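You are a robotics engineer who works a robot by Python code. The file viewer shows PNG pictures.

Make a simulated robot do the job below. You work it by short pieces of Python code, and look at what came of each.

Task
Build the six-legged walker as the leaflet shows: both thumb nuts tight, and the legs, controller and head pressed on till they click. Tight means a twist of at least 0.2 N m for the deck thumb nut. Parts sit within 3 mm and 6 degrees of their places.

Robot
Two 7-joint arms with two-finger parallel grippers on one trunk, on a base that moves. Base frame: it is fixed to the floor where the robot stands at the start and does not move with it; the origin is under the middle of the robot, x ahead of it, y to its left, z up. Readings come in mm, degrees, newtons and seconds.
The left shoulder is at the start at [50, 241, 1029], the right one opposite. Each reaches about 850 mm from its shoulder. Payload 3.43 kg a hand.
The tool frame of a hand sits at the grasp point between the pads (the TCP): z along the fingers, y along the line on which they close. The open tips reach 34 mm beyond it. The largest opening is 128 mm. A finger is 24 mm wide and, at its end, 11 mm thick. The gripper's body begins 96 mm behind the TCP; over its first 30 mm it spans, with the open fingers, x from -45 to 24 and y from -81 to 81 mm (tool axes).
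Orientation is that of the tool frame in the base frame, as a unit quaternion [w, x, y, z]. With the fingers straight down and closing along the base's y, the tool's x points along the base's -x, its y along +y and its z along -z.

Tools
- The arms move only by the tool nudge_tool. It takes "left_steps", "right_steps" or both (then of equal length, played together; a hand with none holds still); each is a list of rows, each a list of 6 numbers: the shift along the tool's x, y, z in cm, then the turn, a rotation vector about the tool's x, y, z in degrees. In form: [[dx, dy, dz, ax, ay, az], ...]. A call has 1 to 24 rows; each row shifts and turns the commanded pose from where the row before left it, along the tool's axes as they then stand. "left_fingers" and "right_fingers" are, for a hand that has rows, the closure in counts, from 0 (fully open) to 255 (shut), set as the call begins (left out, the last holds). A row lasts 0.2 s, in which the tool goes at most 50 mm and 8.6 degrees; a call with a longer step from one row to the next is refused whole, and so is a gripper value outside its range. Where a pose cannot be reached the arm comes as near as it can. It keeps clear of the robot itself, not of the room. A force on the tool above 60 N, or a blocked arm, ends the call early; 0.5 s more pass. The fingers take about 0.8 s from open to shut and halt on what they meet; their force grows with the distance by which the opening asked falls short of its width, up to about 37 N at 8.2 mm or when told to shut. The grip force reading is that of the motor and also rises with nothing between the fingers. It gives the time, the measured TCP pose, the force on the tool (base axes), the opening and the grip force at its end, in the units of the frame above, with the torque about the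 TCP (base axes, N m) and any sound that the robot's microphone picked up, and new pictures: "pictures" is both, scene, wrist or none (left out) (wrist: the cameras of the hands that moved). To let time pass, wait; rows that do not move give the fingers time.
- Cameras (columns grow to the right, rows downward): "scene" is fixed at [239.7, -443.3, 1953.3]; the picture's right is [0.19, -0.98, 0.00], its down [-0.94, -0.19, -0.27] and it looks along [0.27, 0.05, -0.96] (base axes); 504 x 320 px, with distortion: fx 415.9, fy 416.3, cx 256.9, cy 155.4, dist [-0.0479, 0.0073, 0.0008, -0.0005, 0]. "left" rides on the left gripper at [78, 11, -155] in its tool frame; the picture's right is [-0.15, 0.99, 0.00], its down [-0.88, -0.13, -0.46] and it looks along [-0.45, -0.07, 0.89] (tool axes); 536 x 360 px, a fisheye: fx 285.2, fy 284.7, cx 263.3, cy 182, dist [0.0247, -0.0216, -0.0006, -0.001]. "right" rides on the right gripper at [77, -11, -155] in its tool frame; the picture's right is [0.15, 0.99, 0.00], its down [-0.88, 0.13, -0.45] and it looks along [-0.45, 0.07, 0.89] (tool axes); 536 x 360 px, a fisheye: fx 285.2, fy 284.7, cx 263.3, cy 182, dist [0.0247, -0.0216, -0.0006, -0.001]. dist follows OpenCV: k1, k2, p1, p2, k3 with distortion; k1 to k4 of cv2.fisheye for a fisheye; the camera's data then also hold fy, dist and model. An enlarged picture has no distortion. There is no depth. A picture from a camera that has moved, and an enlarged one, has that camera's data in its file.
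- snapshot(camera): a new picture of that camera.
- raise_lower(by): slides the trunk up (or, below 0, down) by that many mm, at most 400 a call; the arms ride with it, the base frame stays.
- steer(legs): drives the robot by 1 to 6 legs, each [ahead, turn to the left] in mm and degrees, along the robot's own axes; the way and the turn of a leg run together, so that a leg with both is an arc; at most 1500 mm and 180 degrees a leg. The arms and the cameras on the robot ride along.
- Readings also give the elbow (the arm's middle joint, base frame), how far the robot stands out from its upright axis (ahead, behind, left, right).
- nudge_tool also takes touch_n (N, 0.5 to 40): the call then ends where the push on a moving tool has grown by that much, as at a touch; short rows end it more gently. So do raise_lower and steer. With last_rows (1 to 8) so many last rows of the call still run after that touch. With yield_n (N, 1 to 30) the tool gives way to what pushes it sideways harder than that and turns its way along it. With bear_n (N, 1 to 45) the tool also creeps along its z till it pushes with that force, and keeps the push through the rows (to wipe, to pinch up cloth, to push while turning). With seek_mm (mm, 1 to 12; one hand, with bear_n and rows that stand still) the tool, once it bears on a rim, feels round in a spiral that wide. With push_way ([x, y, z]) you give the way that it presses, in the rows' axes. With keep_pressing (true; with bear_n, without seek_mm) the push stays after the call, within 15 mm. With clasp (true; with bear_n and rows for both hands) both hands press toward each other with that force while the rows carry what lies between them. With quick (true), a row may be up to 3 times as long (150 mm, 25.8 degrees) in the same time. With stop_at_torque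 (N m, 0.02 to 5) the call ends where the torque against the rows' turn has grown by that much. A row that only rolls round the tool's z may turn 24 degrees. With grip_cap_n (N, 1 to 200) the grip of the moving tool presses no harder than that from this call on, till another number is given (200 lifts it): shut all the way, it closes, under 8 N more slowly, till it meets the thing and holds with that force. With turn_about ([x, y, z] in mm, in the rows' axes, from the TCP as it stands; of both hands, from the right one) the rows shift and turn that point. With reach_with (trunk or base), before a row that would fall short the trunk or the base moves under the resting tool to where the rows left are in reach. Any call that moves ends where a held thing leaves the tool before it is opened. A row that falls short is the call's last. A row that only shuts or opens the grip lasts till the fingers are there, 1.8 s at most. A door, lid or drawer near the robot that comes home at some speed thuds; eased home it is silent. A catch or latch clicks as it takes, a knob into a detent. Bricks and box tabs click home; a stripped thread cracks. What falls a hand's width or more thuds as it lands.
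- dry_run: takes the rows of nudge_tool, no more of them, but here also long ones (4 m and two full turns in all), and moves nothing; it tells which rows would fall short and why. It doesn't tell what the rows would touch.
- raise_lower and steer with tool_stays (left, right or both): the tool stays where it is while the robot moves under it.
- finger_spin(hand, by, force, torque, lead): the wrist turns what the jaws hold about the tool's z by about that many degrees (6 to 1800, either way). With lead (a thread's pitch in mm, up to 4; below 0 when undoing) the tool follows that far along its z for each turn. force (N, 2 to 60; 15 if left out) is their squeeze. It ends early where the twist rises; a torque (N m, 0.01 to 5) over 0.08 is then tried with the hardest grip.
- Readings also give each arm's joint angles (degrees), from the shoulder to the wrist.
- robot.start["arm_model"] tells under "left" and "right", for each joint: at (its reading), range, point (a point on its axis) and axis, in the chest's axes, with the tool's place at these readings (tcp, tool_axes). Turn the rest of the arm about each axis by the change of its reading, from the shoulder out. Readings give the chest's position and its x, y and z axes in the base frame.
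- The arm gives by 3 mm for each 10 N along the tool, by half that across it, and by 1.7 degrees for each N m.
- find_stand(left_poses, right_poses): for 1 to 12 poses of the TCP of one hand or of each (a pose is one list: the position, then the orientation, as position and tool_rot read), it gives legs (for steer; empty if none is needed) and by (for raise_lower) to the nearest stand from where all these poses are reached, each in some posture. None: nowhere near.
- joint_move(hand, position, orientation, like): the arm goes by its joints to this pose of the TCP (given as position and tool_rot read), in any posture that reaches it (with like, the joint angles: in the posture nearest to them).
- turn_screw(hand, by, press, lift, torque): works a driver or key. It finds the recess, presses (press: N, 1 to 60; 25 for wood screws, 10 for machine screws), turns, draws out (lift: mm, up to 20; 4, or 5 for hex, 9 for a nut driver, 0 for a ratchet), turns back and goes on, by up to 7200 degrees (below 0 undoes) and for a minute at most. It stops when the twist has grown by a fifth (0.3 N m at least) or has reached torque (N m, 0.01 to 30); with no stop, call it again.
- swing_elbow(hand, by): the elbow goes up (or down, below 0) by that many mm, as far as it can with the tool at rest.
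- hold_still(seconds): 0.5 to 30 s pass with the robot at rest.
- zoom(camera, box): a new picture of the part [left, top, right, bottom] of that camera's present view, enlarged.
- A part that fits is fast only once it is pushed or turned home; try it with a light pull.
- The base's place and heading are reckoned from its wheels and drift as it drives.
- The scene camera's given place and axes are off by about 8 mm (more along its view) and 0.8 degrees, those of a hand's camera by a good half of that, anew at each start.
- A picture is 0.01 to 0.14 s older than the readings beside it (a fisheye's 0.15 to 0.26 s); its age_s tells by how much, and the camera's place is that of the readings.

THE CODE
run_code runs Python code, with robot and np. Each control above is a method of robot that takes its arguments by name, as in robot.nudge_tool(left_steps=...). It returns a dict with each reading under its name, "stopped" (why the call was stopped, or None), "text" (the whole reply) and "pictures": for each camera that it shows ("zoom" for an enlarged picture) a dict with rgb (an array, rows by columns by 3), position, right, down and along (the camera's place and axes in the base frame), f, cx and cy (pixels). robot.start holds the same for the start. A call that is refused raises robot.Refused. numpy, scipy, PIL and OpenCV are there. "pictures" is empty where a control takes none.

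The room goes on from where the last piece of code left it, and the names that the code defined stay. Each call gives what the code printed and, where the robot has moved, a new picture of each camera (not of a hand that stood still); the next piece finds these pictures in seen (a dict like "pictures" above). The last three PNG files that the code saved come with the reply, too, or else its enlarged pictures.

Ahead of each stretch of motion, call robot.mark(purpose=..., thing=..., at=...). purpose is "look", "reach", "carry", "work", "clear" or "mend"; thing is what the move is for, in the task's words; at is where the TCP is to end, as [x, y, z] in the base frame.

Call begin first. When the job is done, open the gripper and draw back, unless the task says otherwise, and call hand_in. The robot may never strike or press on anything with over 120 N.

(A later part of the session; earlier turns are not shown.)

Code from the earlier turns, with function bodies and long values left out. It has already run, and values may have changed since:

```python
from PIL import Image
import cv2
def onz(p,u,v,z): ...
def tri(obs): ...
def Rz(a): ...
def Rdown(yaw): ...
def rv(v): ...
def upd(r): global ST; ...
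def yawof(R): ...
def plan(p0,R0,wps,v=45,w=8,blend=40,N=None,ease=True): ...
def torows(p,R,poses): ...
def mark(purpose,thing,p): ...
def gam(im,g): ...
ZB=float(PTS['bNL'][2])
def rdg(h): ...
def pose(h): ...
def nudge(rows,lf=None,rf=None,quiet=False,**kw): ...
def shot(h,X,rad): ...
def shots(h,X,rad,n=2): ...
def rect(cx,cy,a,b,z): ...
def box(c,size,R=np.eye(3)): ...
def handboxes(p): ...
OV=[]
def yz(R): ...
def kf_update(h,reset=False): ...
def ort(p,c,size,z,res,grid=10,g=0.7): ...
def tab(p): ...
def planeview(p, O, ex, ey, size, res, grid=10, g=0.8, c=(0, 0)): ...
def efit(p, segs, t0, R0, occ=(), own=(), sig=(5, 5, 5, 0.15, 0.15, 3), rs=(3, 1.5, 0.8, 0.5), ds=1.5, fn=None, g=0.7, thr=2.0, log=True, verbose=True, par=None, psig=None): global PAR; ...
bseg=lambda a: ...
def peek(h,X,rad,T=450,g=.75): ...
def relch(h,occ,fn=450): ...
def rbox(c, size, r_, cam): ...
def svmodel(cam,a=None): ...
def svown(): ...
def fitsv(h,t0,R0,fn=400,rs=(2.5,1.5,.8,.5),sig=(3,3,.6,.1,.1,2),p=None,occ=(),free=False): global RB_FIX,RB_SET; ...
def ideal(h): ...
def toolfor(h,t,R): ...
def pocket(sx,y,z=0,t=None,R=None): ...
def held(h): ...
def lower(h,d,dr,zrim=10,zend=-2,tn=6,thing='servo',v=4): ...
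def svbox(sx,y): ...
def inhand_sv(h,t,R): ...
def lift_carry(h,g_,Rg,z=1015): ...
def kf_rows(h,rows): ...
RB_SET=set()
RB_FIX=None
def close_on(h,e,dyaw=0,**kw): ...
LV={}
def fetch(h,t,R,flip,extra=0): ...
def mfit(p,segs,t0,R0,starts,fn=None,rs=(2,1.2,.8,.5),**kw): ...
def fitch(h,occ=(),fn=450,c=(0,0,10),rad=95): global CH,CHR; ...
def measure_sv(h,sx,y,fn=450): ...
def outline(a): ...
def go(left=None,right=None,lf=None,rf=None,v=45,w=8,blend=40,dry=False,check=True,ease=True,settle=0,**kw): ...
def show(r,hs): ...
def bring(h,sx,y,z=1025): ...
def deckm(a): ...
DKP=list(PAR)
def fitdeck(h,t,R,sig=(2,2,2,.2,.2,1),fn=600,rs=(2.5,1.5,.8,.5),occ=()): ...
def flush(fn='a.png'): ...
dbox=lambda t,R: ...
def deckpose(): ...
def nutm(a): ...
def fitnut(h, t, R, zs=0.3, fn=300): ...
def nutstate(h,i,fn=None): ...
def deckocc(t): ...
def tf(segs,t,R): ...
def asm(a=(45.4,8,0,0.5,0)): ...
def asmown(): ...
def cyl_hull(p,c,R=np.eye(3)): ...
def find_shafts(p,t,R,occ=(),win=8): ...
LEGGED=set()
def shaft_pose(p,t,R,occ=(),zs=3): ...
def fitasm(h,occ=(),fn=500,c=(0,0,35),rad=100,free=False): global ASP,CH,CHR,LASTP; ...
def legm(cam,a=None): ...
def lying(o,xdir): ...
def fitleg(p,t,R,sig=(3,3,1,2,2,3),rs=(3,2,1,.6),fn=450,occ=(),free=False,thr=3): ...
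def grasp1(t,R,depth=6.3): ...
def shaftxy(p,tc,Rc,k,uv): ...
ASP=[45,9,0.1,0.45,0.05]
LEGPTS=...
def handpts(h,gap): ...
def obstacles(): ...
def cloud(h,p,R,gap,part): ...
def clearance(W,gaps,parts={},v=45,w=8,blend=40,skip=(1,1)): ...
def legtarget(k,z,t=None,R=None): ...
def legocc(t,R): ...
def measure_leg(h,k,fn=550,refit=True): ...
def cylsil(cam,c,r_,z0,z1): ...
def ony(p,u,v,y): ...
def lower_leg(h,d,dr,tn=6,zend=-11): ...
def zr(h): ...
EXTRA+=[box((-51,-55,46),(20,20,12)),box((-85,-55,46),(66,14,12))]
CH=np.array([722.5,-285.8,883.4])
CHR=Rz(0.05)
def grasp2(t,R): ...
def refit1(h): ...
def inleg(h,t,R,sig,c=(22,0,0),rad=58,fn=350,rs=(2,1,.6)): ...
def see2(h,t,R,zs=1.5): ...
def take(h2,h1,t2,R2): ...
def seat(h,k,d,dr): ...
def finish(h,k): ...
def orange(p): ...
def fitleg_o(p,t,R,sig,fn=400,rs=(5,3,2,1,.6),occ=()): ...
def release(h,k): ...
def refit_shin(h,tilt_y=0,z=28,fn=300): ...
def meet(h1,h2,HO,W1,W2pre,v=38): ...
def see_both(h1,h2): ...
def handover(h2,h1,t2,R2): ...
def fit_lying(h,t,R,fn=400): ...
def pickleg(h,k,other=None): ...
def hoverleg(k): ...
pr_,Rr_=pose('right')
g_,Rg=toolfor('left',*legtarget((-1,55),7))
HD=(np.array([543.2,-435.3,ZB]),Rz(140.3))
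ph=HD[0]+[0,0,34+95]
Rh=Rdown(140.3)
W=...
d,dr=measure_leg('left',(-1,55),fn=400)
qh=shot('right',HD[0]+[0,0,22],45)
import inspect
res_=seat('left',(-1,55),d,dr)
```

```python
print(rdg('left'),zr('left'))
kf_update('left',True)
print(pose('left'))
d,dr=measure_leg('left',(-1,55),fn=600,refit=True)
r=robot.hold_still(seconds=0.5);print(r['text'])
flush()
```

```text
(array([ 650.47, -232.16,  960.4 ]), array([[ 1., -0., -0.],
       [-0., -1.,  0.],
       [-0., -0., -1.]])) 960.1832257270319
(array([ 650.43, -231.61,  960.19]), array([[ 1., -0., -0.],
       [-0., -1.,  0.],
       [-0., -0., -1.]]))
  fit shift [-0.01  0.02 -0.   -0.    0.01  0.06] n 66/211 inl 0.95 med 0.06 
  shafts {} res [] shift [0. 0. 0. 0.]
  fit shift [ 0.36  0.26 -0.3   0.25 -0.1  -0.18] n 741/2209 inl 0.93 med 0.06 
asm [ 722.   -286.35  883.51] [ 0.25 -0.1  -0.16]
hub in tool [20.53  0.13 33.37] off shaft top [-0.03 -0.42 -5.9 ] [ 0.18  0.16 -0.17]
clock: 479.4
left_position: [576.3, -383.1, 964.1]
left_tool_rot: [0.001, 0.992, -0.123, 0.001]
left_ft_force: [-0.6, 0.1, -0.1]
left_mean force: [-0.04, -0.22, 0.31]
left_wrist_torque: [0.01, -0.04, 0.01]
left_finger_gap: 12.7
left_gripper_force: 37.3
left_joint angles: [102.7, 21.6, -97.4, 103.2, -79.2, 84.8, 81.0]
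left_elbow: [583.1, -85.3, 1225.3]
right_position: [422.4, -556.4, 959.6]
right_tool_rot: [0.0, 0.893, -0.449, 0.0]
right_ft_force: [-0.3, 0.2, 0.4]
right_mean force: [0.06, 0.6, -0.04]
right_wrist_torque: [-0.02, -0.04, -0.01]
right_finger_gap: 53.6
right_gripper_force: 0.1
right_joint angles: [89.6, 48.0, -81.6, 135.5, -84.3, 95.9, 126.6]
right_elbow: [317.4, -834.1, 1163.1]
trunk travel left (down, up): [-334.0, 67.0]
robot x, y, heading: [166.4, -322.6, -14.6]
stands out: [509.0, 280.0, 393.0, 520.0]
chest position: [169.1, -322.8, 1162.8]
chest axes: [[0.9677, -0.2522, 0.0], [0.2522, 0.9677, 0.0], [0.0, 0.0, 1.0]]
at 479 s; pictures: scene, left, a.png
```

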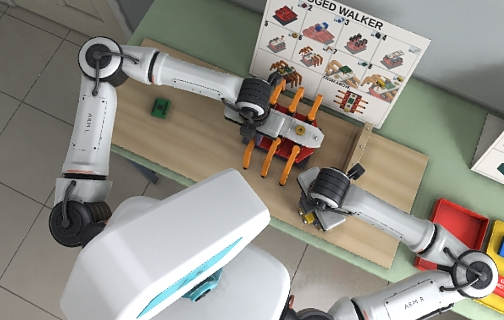

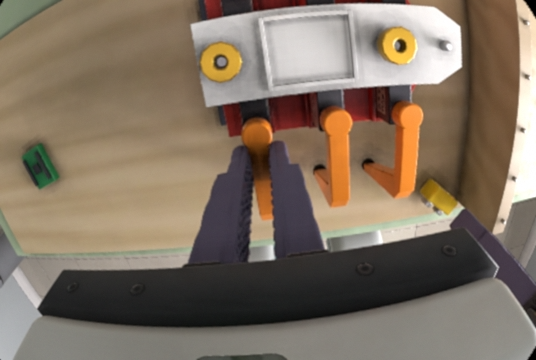

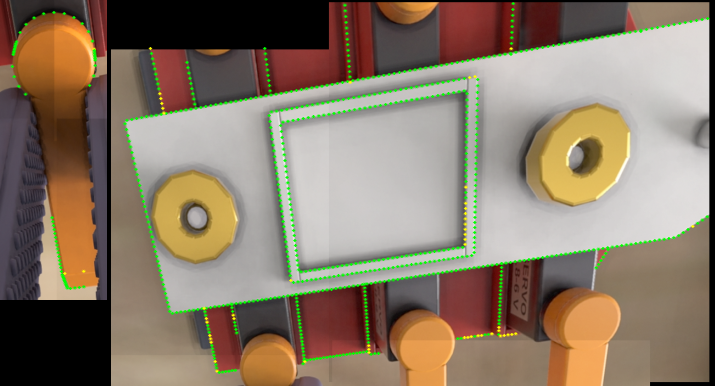

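```python
mark('work','leg',pose('left')[0]+[0,0,2]);z0=zr('left')
r=nudge({'left':[[0,0,-0.06,0,0,0]]*5+[[0]*6]*2},touch_n=3)
print(r['text'][:700]);print('rose',zr('left')-z0)
flush()
```

```text
left p [ 650.7 -231.7  964.2] yaw 179.96 tilt [-0.   0.1] inn [ 0.5 -0.2  1.9] F [-0.2 -0.1 -0.2] T [-0.   -0.02  0.04] gap 12.7 grip 37.2 q [103  22 -97 103 -79  85  81]
clock: 481.8
left_position: [576.1, -383.6, 965.1]
left_tool_rot: [0.0, 0.993, -0.122, 0.001]
left_ft_force: [-0.2, -0.1, -0.2]
left_mean force: [-0.07, -0.28, 0.06]
left_wrist_torque: [-0.01, -0.02, 0.04]
left_finger_gap: 12.7
left_gripper_force: 37.2
left_joint angles: [102.7, 21.5, -97.4, 103.2, -79.1, 84.9, 80.9]
left_elbow: [583.1, -85.3, 1225.3]
right_position: [422.4, -556.4, 959.7]
right_tool_rot: [0.0, 0.893, -0.449, 0.0]
right_ft_force: [0.1, 0.2, 0.0]
right_mean force: [-0.19, -0.06, -0.07]
right_wrist_torque: [-0.01, 0.01, -0.01]
right_finger_gap: 53.6
right_gripper_force: 0.0
right_joint angles: [89.6, 48.0, -81.6, 135.5, -84.2, 95.9, 126.6]
right_elbow: [317.4, -834.1, 1163.1]

rose 4.930755899692599
at 482 s; pictures: scene, a.png
```

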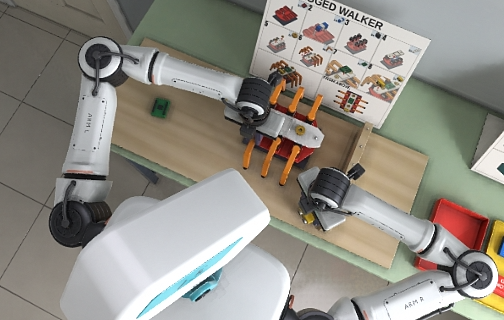

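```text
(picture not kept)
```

```python
kf_update('left',True)
d,dr=measure_leg('left',(-1,55),fn=None,refit=False)
p,R=pose('left');t,_=held('left');Rn=rv([0,0,-dr[2]])@R;c=t+rv([0,0,-dr[2]])@(p-t)-CHR@[d[0],d[1],0]
print(p,c,d)
flush()
```

```text
shafts {} res [] shift [0. 0. 0. 0.]
  fit shift [ 0.42 -0.44 -0.4   0.15 -0.08  0.07] n 744/2209 inl 0.91 med 0.06 
asm [ 722.42 -286.8   883.11] [ 0.15 -0.08 -0.09]
hub in tool [20.53  0.13 33.37] off shaft top [ 0.21 -0.35 -0.4 ] [-0.05 -0.07 -0.15]
[ 650.91 -231.87  965.12] [ 650.69 -231.58  965.12] [ 0.21 -0.35 -0.4 ]
at 482 s; pictures: a.png
```

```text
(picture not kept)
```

```python
mark('mend','leg',c-[0,0,6])
P1=plan(p,R,[(c-[0,0,1.0],Rn)],2.0,4,ease=False);P2=plan(*P1[-1],[(c-[0,0,11],Rn)],2.0,4,ease=False)
r=nudge({'left':torows(p,R,P1+P2)},touch_n=8)
print(r['text'][:600]);print([l for l in r['text'].split('\n') if 'heard' in l])
kf_update('left',True)
d,dr=measure_leg('left',(-1,55),fn=None,refit=False)
flush()
```

```text
left p [ 651.3 -231.7  959.9] yaw -179.63 tilt [0.1 0.1] inn [ 0.6 -0.1  5.8] F [0.9 0.1 1.9] T [ 0.02 -0.03  0.02] gap 12.7 grip 36.7 q [102  22 -98 103 -80  84  82]
  t 483.6 stopped stopped in row 6 (left hand): the force on the tool changed by as much as was asked; the commanded pose now lies on the row's line, as far along as the tool got ['heard: snap']
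clock: 483.6
left_position: [576.0, -382.7, 960.6]
left_tool_rot: [-0.002, 0.993, -0.118, 0.001]
left_ft_force: [0.9, -0.1, 1.9]
left_wrist_torque: [0.01, -0.03, 0.02]
left_finger_gap: 12.7
left_gripper_force: 36.7
left_joint angles: [102.2, 21.5, -97.7, 103.3, -79.7, 84.4, 81.7]
left_elbow: [582.9, -83.5, 1223.1]
right_position: [422.1, -555.9, 961.1]
right_tool_rot: [0.0, 0.893, -0.449, 0.0]
right_ft_force: [-0.5, 0.8, 0.5]
right_wrist_torque: [-0.04, 0.03, -0.01]
right_finger_gap: 53.6
right_gripper_force: 0.1
right_joint angles: [89.6, 48.0, -81.6, 135.5, -84.2, 95.9, 126.6]
right_elbow: [
['heard: snap']
  shafts {} res [] shift [0. 0. 0. 0.]
  fit shift [ 0.66  0.58  0.27  0.26 -0.09 -0.  ] n 742/2209 inl 0.92 med 0.05 
asm [ 723.08 -286.21  883.38] [ 0.26 -0.09 -0.1 ]
hub in tool [20.53  0.13 33.37] off shaft top [-0.08 -0.39 -5.97] [ 0.12 -0.08  0.33]
at 484 s; pictures: scene, left, a.png
```

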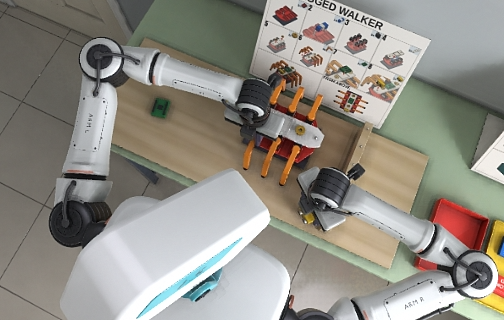

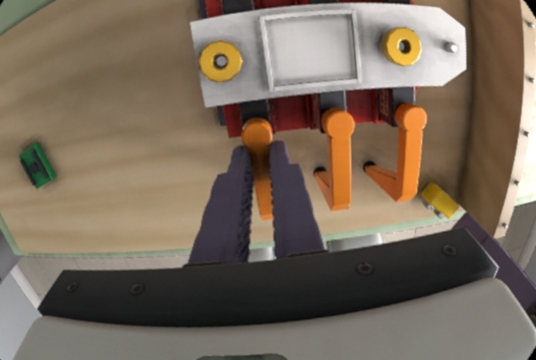

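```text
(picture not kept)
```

```python
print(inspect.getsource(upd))
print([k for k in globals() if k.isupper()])
mark('clear','leg',pose('left')[0]);r=nudge({'left':[[0]*6]*2},30,30,quiet=True);kf_update('left',0.05)
print([l for l in r['text'].split('\n') if 'heard' in l],r['left_finger_gap'],r['left_ft_force'])
k=(-1,55);LEGGED.add(k);EXTRA.extend([box((k[0]*51,k[1],47),(20,20,12)),box((k[0]*85,k[1],47),(66,14,12))])
print(LV.keys())
flush()
```

```text
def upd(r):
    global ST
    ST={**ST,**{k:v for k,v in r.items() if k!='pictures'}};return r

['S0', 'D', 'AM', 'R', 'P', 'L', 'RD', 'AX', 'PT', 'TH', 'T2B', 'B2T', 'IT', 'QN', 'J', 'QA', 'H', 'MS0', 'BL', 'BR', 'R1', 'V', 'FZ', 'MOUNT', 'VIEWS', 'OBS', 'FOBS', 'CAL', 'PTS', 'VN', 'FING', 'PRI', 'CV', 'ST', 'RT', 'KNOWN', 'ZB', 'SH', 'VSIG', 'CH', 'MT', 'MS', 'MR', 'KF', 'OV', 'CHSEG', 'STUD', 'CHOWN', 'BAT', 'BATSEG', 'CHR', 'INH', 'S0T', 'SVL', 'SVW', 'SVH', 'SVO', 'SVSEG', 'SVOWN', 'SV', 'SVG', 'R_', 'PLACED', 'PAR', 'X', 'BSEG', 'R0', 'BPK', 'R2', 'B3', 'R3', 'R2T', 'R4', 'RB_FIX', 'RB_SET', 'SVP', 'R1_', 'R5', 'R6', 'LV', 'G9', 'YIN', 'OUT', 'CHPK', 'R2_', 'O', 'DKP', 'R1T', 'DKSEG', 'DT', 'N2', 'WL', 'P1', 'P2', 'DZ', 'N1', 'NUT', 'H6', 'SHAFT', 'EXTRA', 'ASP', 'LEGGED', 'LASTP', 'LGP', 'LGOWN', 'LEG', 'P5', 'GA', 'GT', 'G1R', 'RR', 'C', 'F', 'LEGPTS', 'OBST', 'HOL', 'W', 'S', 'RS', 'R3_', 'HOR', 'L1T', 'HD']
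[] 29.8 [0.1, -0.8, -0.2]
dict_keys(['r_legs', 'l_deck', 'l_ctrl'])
at 484 s; pictures: scene, left, a.png
```

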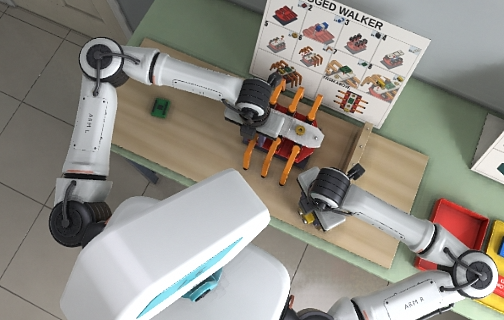

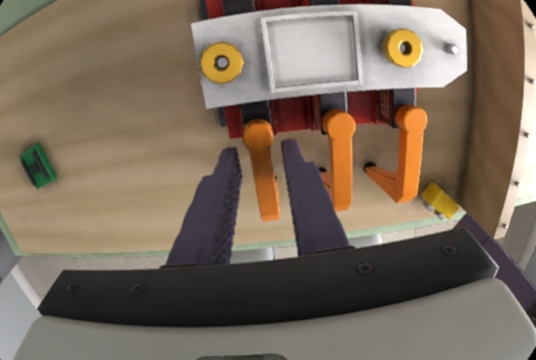

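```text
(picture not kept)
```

```python
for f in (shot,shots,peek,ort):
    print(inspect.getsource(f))
qs=shot('scene',np.array([655,70,ZB+8]),60)
ql=shot('left',np.array([655,70,ZB+8]),60)
OV.append(gam(qs['rgb'],.8));OV.append(gam(ql['rgb'],.8));flush('a.png')
print(type(LV['l_ctrl']))
p=LV['l_ctrl'];print(p['position'],p['along'],p['rgb'].shape)
Image.fromarray(gam(p['rgb'],.7)).save('b.png')
```

```text
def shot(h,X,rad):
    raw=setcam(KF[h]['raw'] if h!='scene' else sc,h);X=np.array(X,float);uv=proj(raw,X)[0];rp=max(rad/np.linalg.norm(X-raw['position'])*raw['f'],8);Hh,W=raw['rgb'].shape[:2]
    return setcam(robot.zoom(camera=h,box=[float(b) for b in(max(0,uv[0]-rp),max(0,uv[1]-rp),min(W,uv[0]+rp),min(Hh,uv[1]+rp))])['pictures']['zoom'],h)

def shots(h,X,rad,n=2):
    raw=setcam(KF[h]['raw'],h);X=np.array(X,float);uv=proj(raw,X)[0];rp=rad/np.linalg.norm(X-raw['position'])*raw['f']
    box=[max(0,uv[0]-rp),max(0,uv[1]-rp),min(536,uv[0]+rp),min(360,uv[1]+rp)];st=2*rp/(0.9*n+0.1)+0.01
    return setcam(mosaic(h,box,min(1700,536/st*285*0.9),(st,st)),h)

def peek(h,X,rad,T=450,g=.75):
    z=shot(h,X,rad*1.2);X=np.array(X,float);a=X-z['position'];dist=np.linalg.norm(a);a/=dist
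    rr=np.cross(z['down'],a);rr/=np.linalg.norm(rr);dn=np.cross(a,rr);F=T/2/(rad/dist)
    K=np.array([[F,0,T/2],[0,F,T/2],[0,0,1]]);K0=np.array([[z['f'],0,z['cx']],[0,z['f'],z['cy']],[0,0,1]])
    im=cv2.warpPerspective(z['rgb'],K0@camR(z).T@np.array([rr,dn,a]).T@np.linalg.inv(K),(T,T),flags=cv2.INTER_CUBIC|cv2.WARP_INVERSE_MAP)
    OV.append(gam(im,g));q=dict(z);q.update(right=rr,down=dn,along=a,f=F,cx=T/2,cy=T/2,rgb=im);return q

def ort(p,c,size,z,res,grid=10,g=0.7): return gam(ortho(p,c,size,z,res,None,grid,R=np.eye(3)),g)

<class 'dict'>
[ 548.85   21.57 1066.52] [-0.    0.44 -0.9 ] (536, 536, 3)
at 484 s; pictures: a.png, b.png
```

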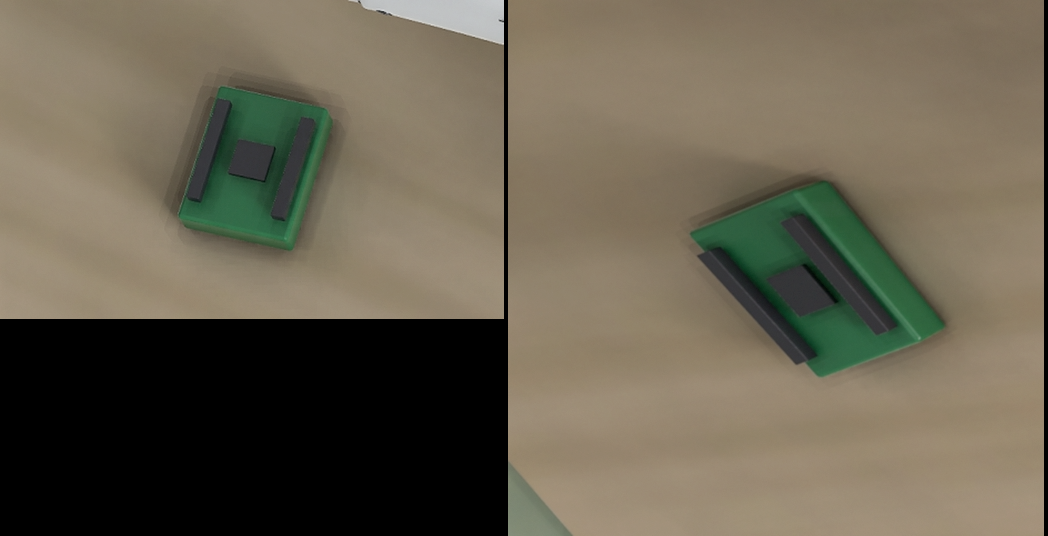

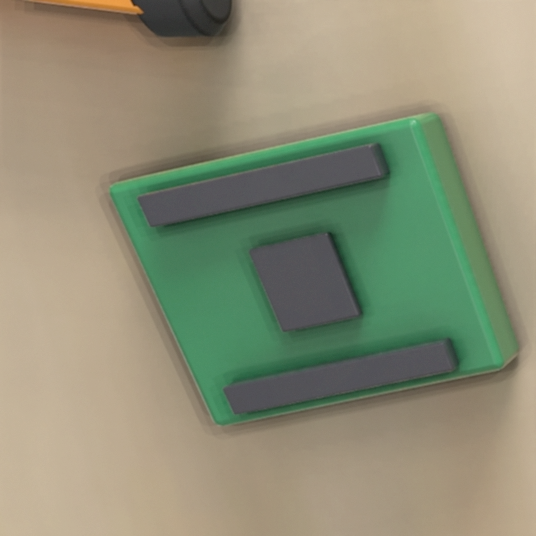

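```python
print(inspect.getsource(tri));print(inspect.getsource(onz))
pl=LV['l_ctrl']
# header A (-y side): far end(+x) outer, near end outer ; header B
for nm,a,b in (('A+x,out',(138,196),(315,119)),('A-x,out',(374,144),(286,218)),('B+x,out',(233,413),(221,99)),('B-x,out',(456,367),(188,198)),('chip+x-y',(250,249),(274,145)),('chip-x+y',(360,314),(229,175)),('top+x+y',(216,423),(219,87)),('top-x+y',(500,368),(179,215))):
    print(nm,tri([pl,qs],[a,b]))
```

```text
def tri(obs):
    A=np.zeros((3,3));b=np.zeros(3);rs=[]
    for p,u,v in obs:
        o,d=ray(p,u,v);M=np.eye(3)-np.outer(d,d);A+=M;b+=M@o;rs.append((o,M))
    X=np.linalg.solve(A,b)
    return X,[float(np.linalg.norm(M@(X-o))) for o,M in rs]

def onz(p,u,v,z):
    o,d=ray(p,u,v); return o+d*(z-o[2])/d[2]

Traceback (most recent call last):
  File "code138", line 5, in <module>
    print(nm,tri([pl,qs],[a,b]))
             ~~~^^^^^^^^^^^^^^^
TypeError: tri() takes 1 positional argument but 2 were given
at 484 s; pictures: none, as the robot has not moved
```

```python
for nm,a,b in (('A+x,out',(138,196),(315,119)),('A-x,out',(374,144),(286,218)),('B+x,out',(233,413),(221,99)),('B-x,out',(456,367),(188,198)),('chip+x-y',(250,249),(274,145)),('chip-x+y',(360,314),(229,175)),('top+x+y',(216,423),(219,87)),('top-x+y',(500,368),(179,215))):
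    X,e=tri([(pl,*a),(qs,*b)]);print(nm,X-[0,0,ZB],e)
for nm,a,b in (('A+x,out',(138,196),(795-508,214)),('A-x,out',(374,144),(888-508,328)),('B+x,out',(233,413),(697-508,256)),('B-x,out',(456,367),(798-508,365))):
    X,e=tri([(pl,*a),(ql,*b)]);print(nm,X-[0,0,ZB],e)
```

```text
A+x,out [677.19  54.44  12.59] [0.6153812888963034, 0.6153812888961977]
A-x,out [638.54  46.5   10.6 ] [0.7566117870848171, 0.7566117870849978]
B+x,out [670.72  90.82  10.84] [0.01431888449131444, 0.014318884491304761]
B-x,out [631.05  83.1    9.79] [0.4261100810741077, 0.42611008107412285]
chip+x-y [661.69  63.21  11.83] [1.0025242190748778, 1.0025242190747747]
chip-x+y [645.14  73.46  11.17] [0.1742703085299237, 0.17427030852990721]
top+x+y [674.32  93.11  11.09] [0.5406416966581212, 0.5406416966580322]
top-x+y [624.42  84.     7.06] [0.4848859473947091, 0.48488594739470836]
A+x,out [676.09  53.96  14.15] [0.3314671039757494, 0.3314671039756978]
A-x,out [636.93  46.21  14.59] [0.8158028168633776, 0.8158028168634424]
B+x,out [668.19  89.43  15.9 ] [0.24328169286785226, 0.2432816928680118]
B-x,out [629.05  81.61  15.35] [0.4722282981144554, 0.47222829811444916]
at 484 s; pictures: none, as the robot has not moved
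```

```python
CT=np.array([652.6,67.8,ZB]);CTA=11.3
p,R=pose('left');Rg=Rdown(180+CTA);hv=CT+[0,0,72]
W={'left':[(p+[0,0,38],R,22),(np.r_[CT[0],CT[1]-40,985],Rg,45),(hv,Rg)]}
clearance(W,{'left':60})
go(**W,dry=True)
mark('reach','controller',CT+[0,0,38.5])
r=go(**W,lf=60,settle=2)
qc=shots('left',CT+[0,0,8],42)
OV.append(gam(qc['rgb'],.8));print(qc['rgb'].shape);flush()
```

```text
('left', 'chassis') [4, 18, 17, 52, 93, 99, 99, 99, 99, 99]
('left', 'leg(-1, 55)') [22, 25, 35, 72, 99, 99, 99, 99, 99, 99]
('left', 'leg(-1, 0)') [11, 46, 84, 99, 99, 99, 99, 99, 99, 99]
('left', 'ctrl') [99, 99, 99, 99, 99, 99, 94, 62, 33, 22]
10 rows; every row is in reach
left p [652.7  68.1 903.3] yaw -168.76 tilt [-0.1 -0.2] inn [ 0.1  0.4 -2.4] F [-0.3 -0.6 -0.4] T [ 0.   -0.05 -0.01] gap 60.7 grip 0.0 q [  96   71 -102  112  -90   84   53]
(762, 763, 3)
at 487 s; pictures: scene, left, a.png
```

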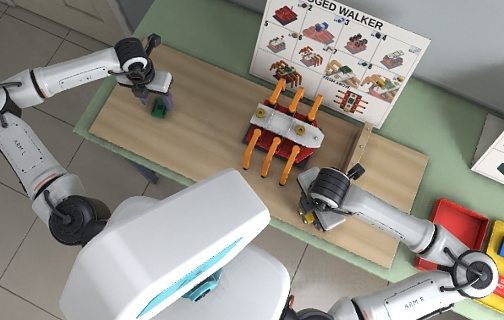

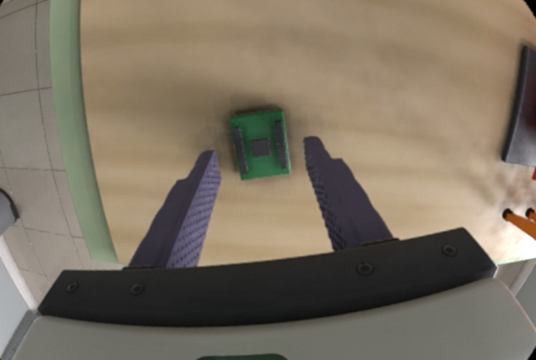

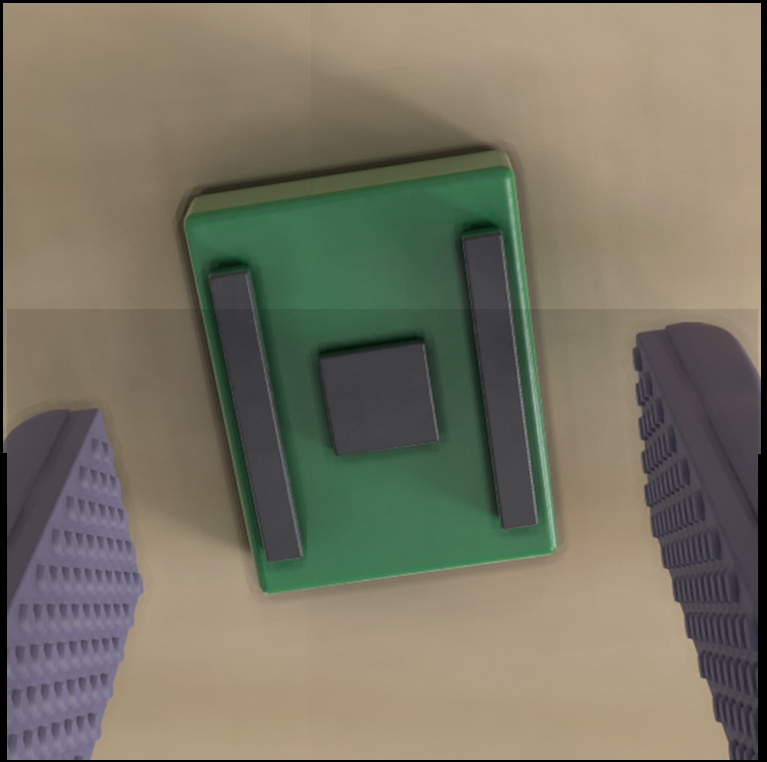

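```python
def ctmodel(p,t,R):
    global RB_FIX
    cam=R.T@(p['position']-t);RB_FIX=None;RB_SET.clear();rbox((0,0,5),(52,42,10),1.2,cam);fx=set(RB_SET)
    def f(P):
        global RB_FIX
        L,Wd,H,hl,hy,hw,hz,cs,cz=P;RB_FIX=fx
        S=rbox((0,0,H/2),(L,Wd,H),1.2,cam);RB_FIX=None
        return S+rect(0,hy,hl,hw,hz)+rect(0,-hy,hl,hw,hz)+rect(0,0,cs,cs,cz)
    return f
def ctown(P):
    L,Wd,H,hl,hy,hw,hz,cs,cz=P
    return [box((0,s*hy,(H+hz)/2-.3),(hl-.6,hw-.6,hz-H)) for s in(-1,1)]
CTP=np.array([52,41,9,40,15.7,5,15,14,11.])
t,R=CT.copy(),Rz(CTA)
for nm,p in (('qc',qc),('ql',ql),('pl',pl),('qc',qc)):
    t1,R1_=efit(p,ctmodel(p,t,R),t,R,own=ctown(CTP),sig=(2,2,.4,.15,.15,2),rs=(2,1.2,.7,.5),fn=380,log=False,thr=2.0,par=CTP,psig=[1.5,1,1 if nm!='qc' else .2,1,.5,.3,1 if nm!='qc' else .2,.5,1 if nm!='qc' else .2])
    CTP=PAR.copy();print(nm,t1,yz(R1_))
    if nm=='qc': t,R=t1,R1_
flush()
```

```text
fit shift [-0.36  0.45  0.09  0.03  0.01  0.37] n 268/272 inl 0.91 med 0.05 [54.87 41.69  9.05 39.87 16.03  5.09 14.96 13.93 11.03]
qc [652.24  68.25 833.42] 11.67356164179124
  fit shift [ 0.78 -0.73 -0.03  0.01 -0.   -0.3 ] n 229/276 inl 0.89 med 0.05 [54.17 42.22  9.02 39.65 15.96  5.25 16.04 13.94 10.87]
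ql [653.02  67.52 833.39] 11.375719842677626
  fit shift [ 0.54 -0.48  0.02  0.02  0.   -0.14] n 267/274 inl 0.99 med 0.04 [54.98 41.9   9.29 40.06 15.96  5.25 14.87 13.94 12.28]
pl [652.79  67.77 833.44] 11.533502752102995
  fit shift [ 0.03  0.01 -0.01  0.03 -0.01 -0.04] n 276/276 inl 0.84 med 0.05 [54.83 41.92  9.29 39.85 16.04  5.13 14.84 13.85 12.32]
qc [652.27  68.26 833.41] 11.63637819318356
at 487 s; pictures: a.png
```

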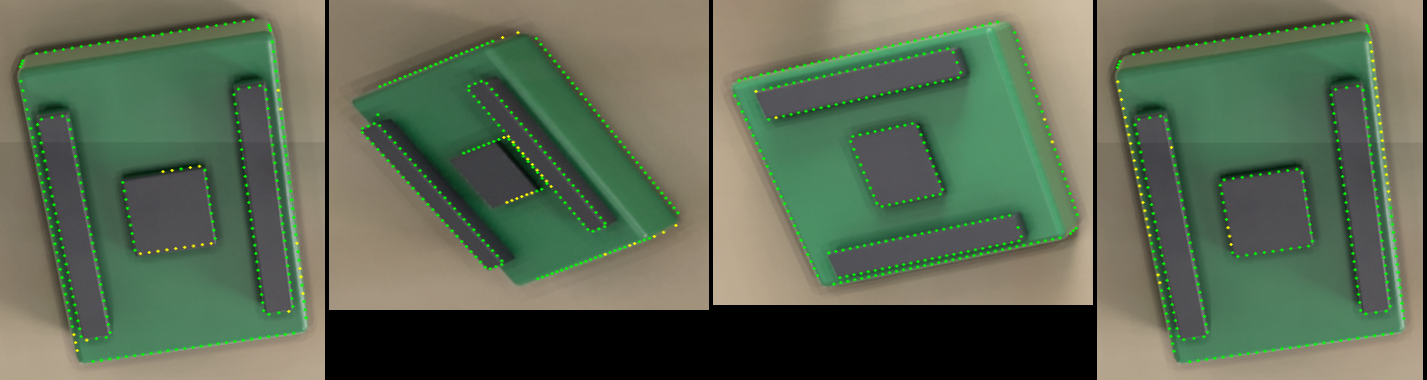

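```python
for H_,hz_,cz_ in ((10,16,13),(9,15,12),(10,15,13)):
  CTP=np.array([54,42,H_,40,16,5,hz_,14,cz_],float);print(H_,hz_,cz_)
  for nm,p in (('ql',ql),('pl',pl),('qc',qc)):
    t1,R1_=efit(p,ctmodel(p,t,R)(CTP),t,R,own=ctown(CTP),sig=(2,2,1,.15,.15,2),rs=(1.2,.7,.5),fn=380 if (H_,hz_)==(10,16) else None,log=False,thr=2.0)
print(ASP)
flush()
```

```text
10 16 13
  fit shift [ 0.78 -0.67 -0.08  0.02  0.01 -0.21] n 230/276 inl 0.84 med 0.12 
  fit shift [ 0.34 -0.56 -0.11  0.04 -0.04 -0.23] n 270/276 inl 0.78 med 0.12 
  fit shift [ 0.46  0.04  0.76  0.02  0.01 -0.11] n 275/276 inl 0.88 med 0.13 
9 15 12
  fit shift [ 0.64 -0.03  0.38  0.03  0.01 -0.12] n 213/274 inl 0.83 med 0.11 
  fit shift [ 0.58 -0.45  0.11  0.03 -0.01 -0.15] n 250/274 inl 0.78 med 0.09 
  fit shift [ 0.15 -0.02  0.93  0.01  0.02 -0.12] n 274/274 inl 0.71 med 0.13 
10 15 13
  fit shift [ 0.58  0.26  0.17  0.04  0.01 -0.19] n 222/276 inl 0.83 med 0.11 
  fit shift [ 0.23 -0.55  0.06  0.02 -0.02 -0.24] n 276/276 inl 0.83 med 0.12 
  fit shift [ 0.5   0.05  0.89  0.02  0.   -0.13] n 276/276 inl 0.92 med 0.10 
[45, 9, 0.1, 0.45, 0.05]
at 487 s; pictures: a.png
```

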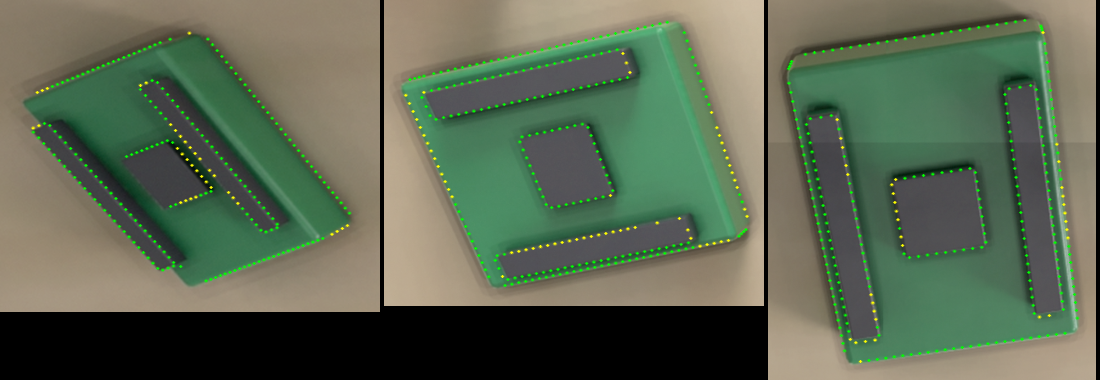

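```python
print(DKP)
for L_,H_,hz_,cz_ in ((55,9,15,12),(55,9,15,11),(55,10,16,12),(55,10,15,12)):
  CTP=np.array([L_,42,H_,40,16,5,hz_,14,cz_],float);print(L_,H_,hz_,cz_)
  for nm,p in (('ql',ql),('pl',pl),('qc',qc)):
    t1,R1_=efit(p,ctmodel(p,t,R)(CTP),t,R,own=ctown(CTP),sig=(2,2,1,.15,.15,2),rs=(1.2,.7,.5),fn=None,log=False,thr=2.0)
print(LV['l_deck']['position'],LV['l_deck']['rgb'].shape)
OV.append(gam(LASTP['rgb'],.9));flush()
```

```text
[np.float64(7.241654559608743), np.float64(28.914303793703493), np.float64(-130.81468319901853), np.float64(63.08712363273605), np.float64(40.09943987093875), np.float64(15.927320223676425), np.float64(4.649191744407463), np.float64(2.0968516773398687), np.float64(-57.00005086239558), np.float64(55.015855360893525), np.float64(43.004468383359296)]
55 9 15 12
  fit shift [ 0.27  0.27  0.08  0.04  0.01 -0.33] n 190/276 inl 0.82 med 0.12 
  fit shift [ 0.55 -0.46  0.18  0.02 -0.01 -0.09] n 274/276 inl 0.87 med 0.08 
  fit shift [-0.08 -0.   -0.05  0.03 -0.01  0.03] n 276/276 inl 0.83 med 0.06 
55 9 15 11
  fit shift [ 0.25  0.28  0.08  0.03  0.01 -0.28] n 186/276 inl 0.83 med 0.12 
  fit shift [ 0.5  -0.46  0.11  0.03 -0.03 -0.1 ] n 264/276 inl 0.85 med 0.08 
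  fit shift [-0.08 -0.   -0.05  0.03 -0.    0.03] n 273/276 inl 0.81 med 0.07 
55 10 16 12
  fit shift [ 0.41 -0.72 -0.1   0.01  0.01 -0.36] n 198/278 inl 0.82 med 0.11 
  fit shift [ 0.67 -0.42 -0.89  0.02  0.01 -0.1 ] n 267/278 inl 0.84 med 0.08 
  fit shift [-0.21 -0.03 -1.    0.03 -0.02  0.05] n 278/278 inl 0.79 med 0.11 
55 10 15 12
  fit shift [ 0.22  0.24  0.09  0.04  0.01 -0.31] n 186/278 inl 0.81 med 0.13 
  fit shift [ 0.67 -0.39 -0.88 -0.    0.03 -0.09] n 273/278 inl 0.93 med 0.11 
  fit shift [-0.1   0.03 -0.28  0.04 -0.02 -0.04] n 278/278 inl 0.77 med 0.12 
[ 548.85   21.57 1066.52] (1749, 1807, 3)
at 487 s; pictures: a.png
```

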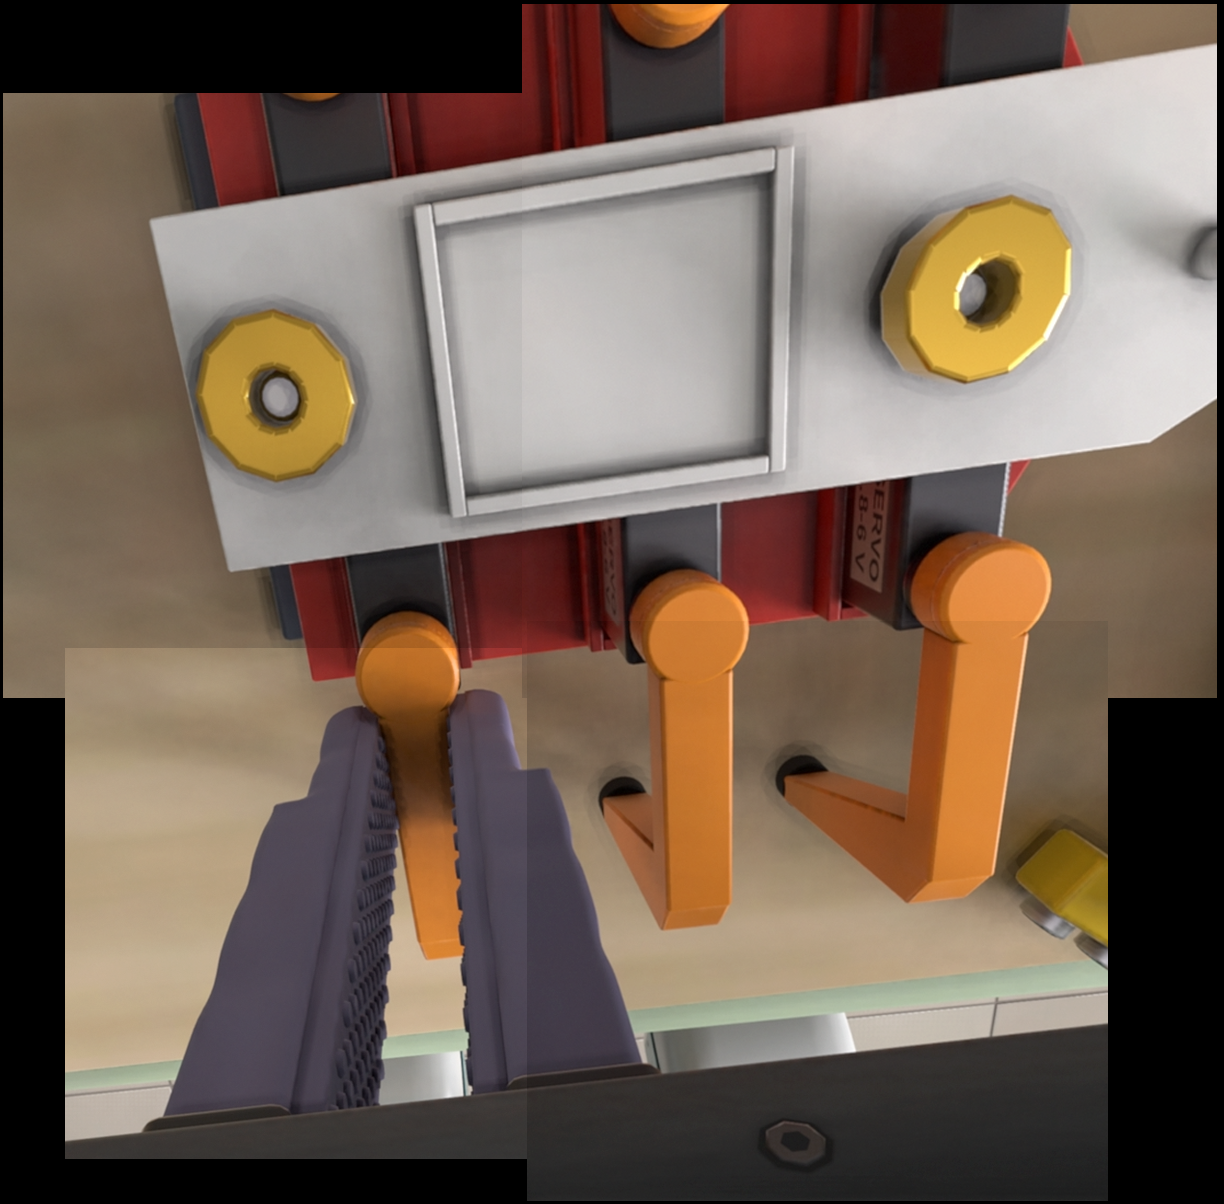

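```python
FC=CH+CHR@[0.1,12.45,47]
qr=peek('right',FC,45,T=700,g=1.0)
q2=peek('scene',FC,45,T=700,g=1.0)
print(qr['position'],qr['along'])
flush()
p=LV['l_deck'];Image.fromarray(gam(cv2.resize(p['rgb'],None,fx=.7,fy=.7,interpolation=cv2.INTER_AREA),1.0)).save('b.png')
```

```text
[ 611.19 -477.29 1117.46] [ 0.38  0.68 -0.63]
at 487 s; pictures: a.png, b.png
```

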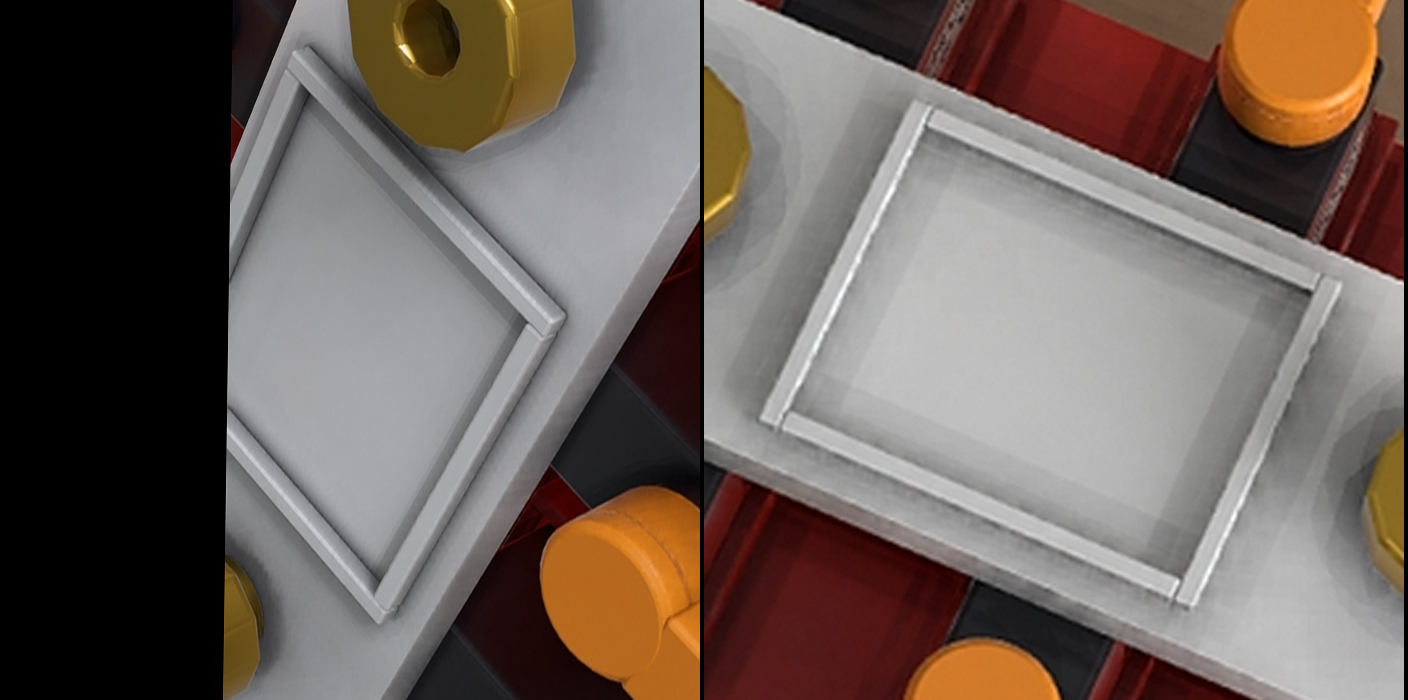

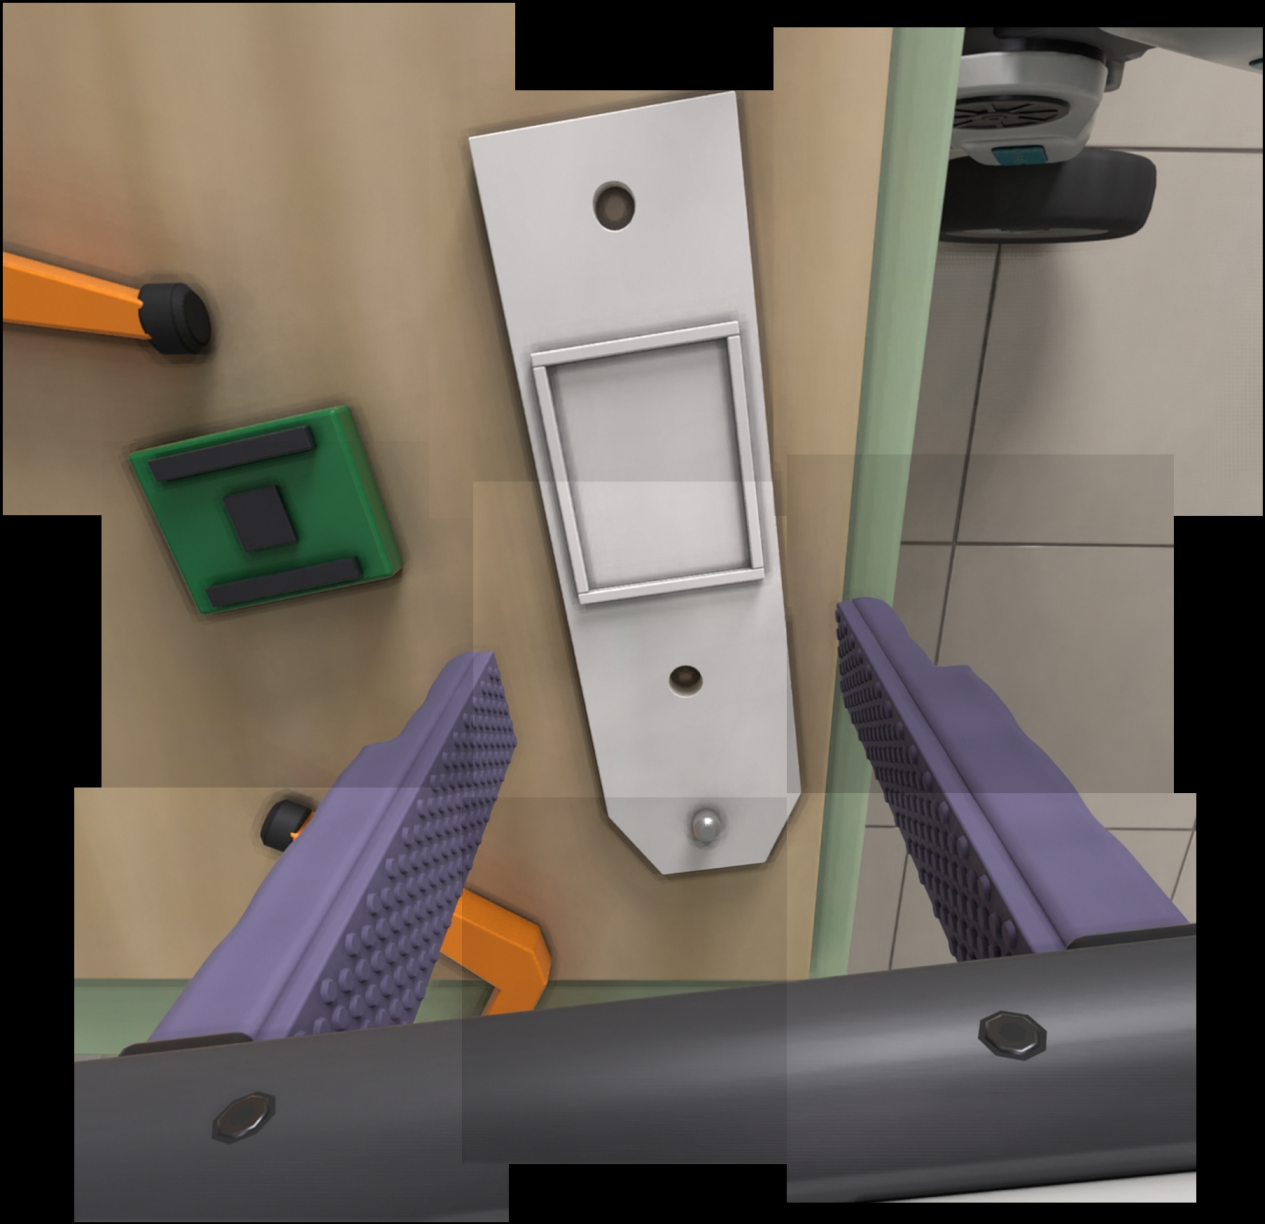

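```python
qr=shot('right',CH+CHR@[0,0,47],60)
def frm(P):
    fh,L,Wd,tw,fl=P;y0=12.45;x0=.1
    S=rect(x0,y0,Wd,L,45+fh)+rect(x0,y0,Wd+2*tw,L+2*tw,45+fh)
    o=rect(x0,y0,Wd+2*tw,L+2*tw,45);i=rect(x0,y0,Wd,L,45+fl)
    S+=[o[0],o[3],i[1],i[2]]
    S+=[((-28.8,-80,45),(-28.8,80,45))]*2
    return S
t1,R1_=efit(qr,frm,CH,CHR,sig=(1.5,1.5,1.5,.2,.2,.5),rs=(1.2,.8,.5),fn=1100,log=False,thr=.7,g=1.0,par=[3,55,43,3,0],psig=[1,.5,.5,.3,.5],occ=[box(CH+[0,-45,52],(22,22,14))],ds=2.5)
flush()
```

```text
fit shift [ 0.22  0.58 -0.19  0.02  0.02  0.47] n 250/374 inl 0.82 med 0.08 [ 3.03 55.16 42.8   3.15 -0.02]
at 487 s; pictures: a.png
```

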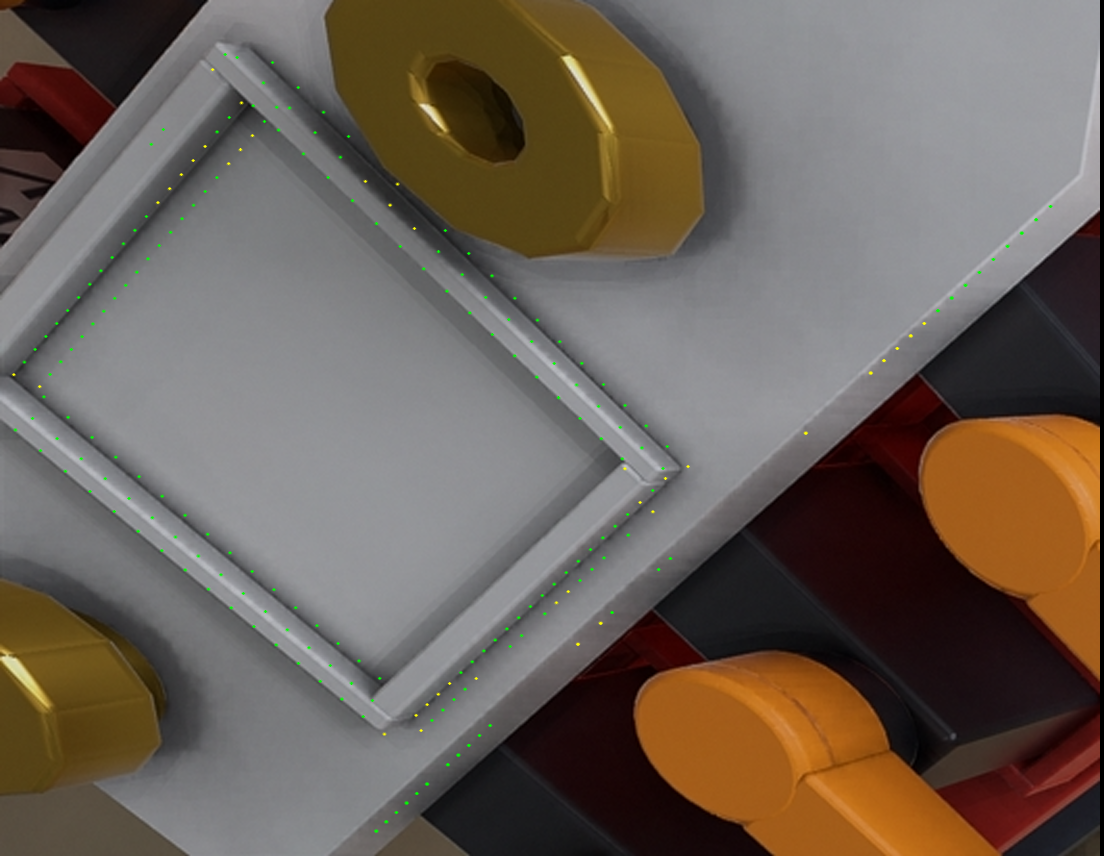

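```python
CTP=np.array([54.7,42,9.4,40,16,5.1,15,14,12.])
CT,CTR=efit(qc,ctmodel(qc,t,R)(CTP),t,R,own=ctown(CTP),sig=(2,2,.5,.15,.15,2),rs=(1.2,.7,.5),log=False,thr=2.0)
CTA=yz(CTR);print(CT,CTA)
Rg=Rdown(180+CTA);g_=CT+[0,0,38.3]
mark('reach','controller',g_)
r=go(left=[(g_,Rg)],lf=54,v=14,settle=2)
qc2=shots('left',CT+[0,0,8],42)
t1,R1_=efit(qc2,ctmodel(qc2,CT,CTR)(CTP),CT,CTR,own=ctown(CTP),sig=(2,2,2,.15,.15,2),rs=(1.5,.8,.5),fn=600,log=False,thr=2.0)
p,R=pose('left');print('in tool',R.T@(t1-p),yz(R1_),yawof(R),zr('left'));flush()
```

```text
fit shift [ 0.06  0.01  0.12  0.03 -0.01 -0.01] n 276/276 inl 0.79 med 0.06 
[652.33  68.27 833.52] 11.624812259236515
left p [652.3  66.9 872.1] yaw -168.39 tilt [ 0.1 -0.1] inn [-0.1 -2.7  0.5] F [ 0.3 -0.8 -1.3] T [ 0.04 -0.02 -0.02] gap 53.8 grip 0.1 q [  95   70 -106  112  -93   79   54]
  fit shift [ 1.    0.62 -0.14  0.01  0.   -0.15] n 276/276 inl 0.93 med 0.06 
in tool [ 1.32 -1.77 38.67] 11.470900786843265 -168.3881458198805 872.3304323189766
at 488 s; pictures: scene, left, a.png
```

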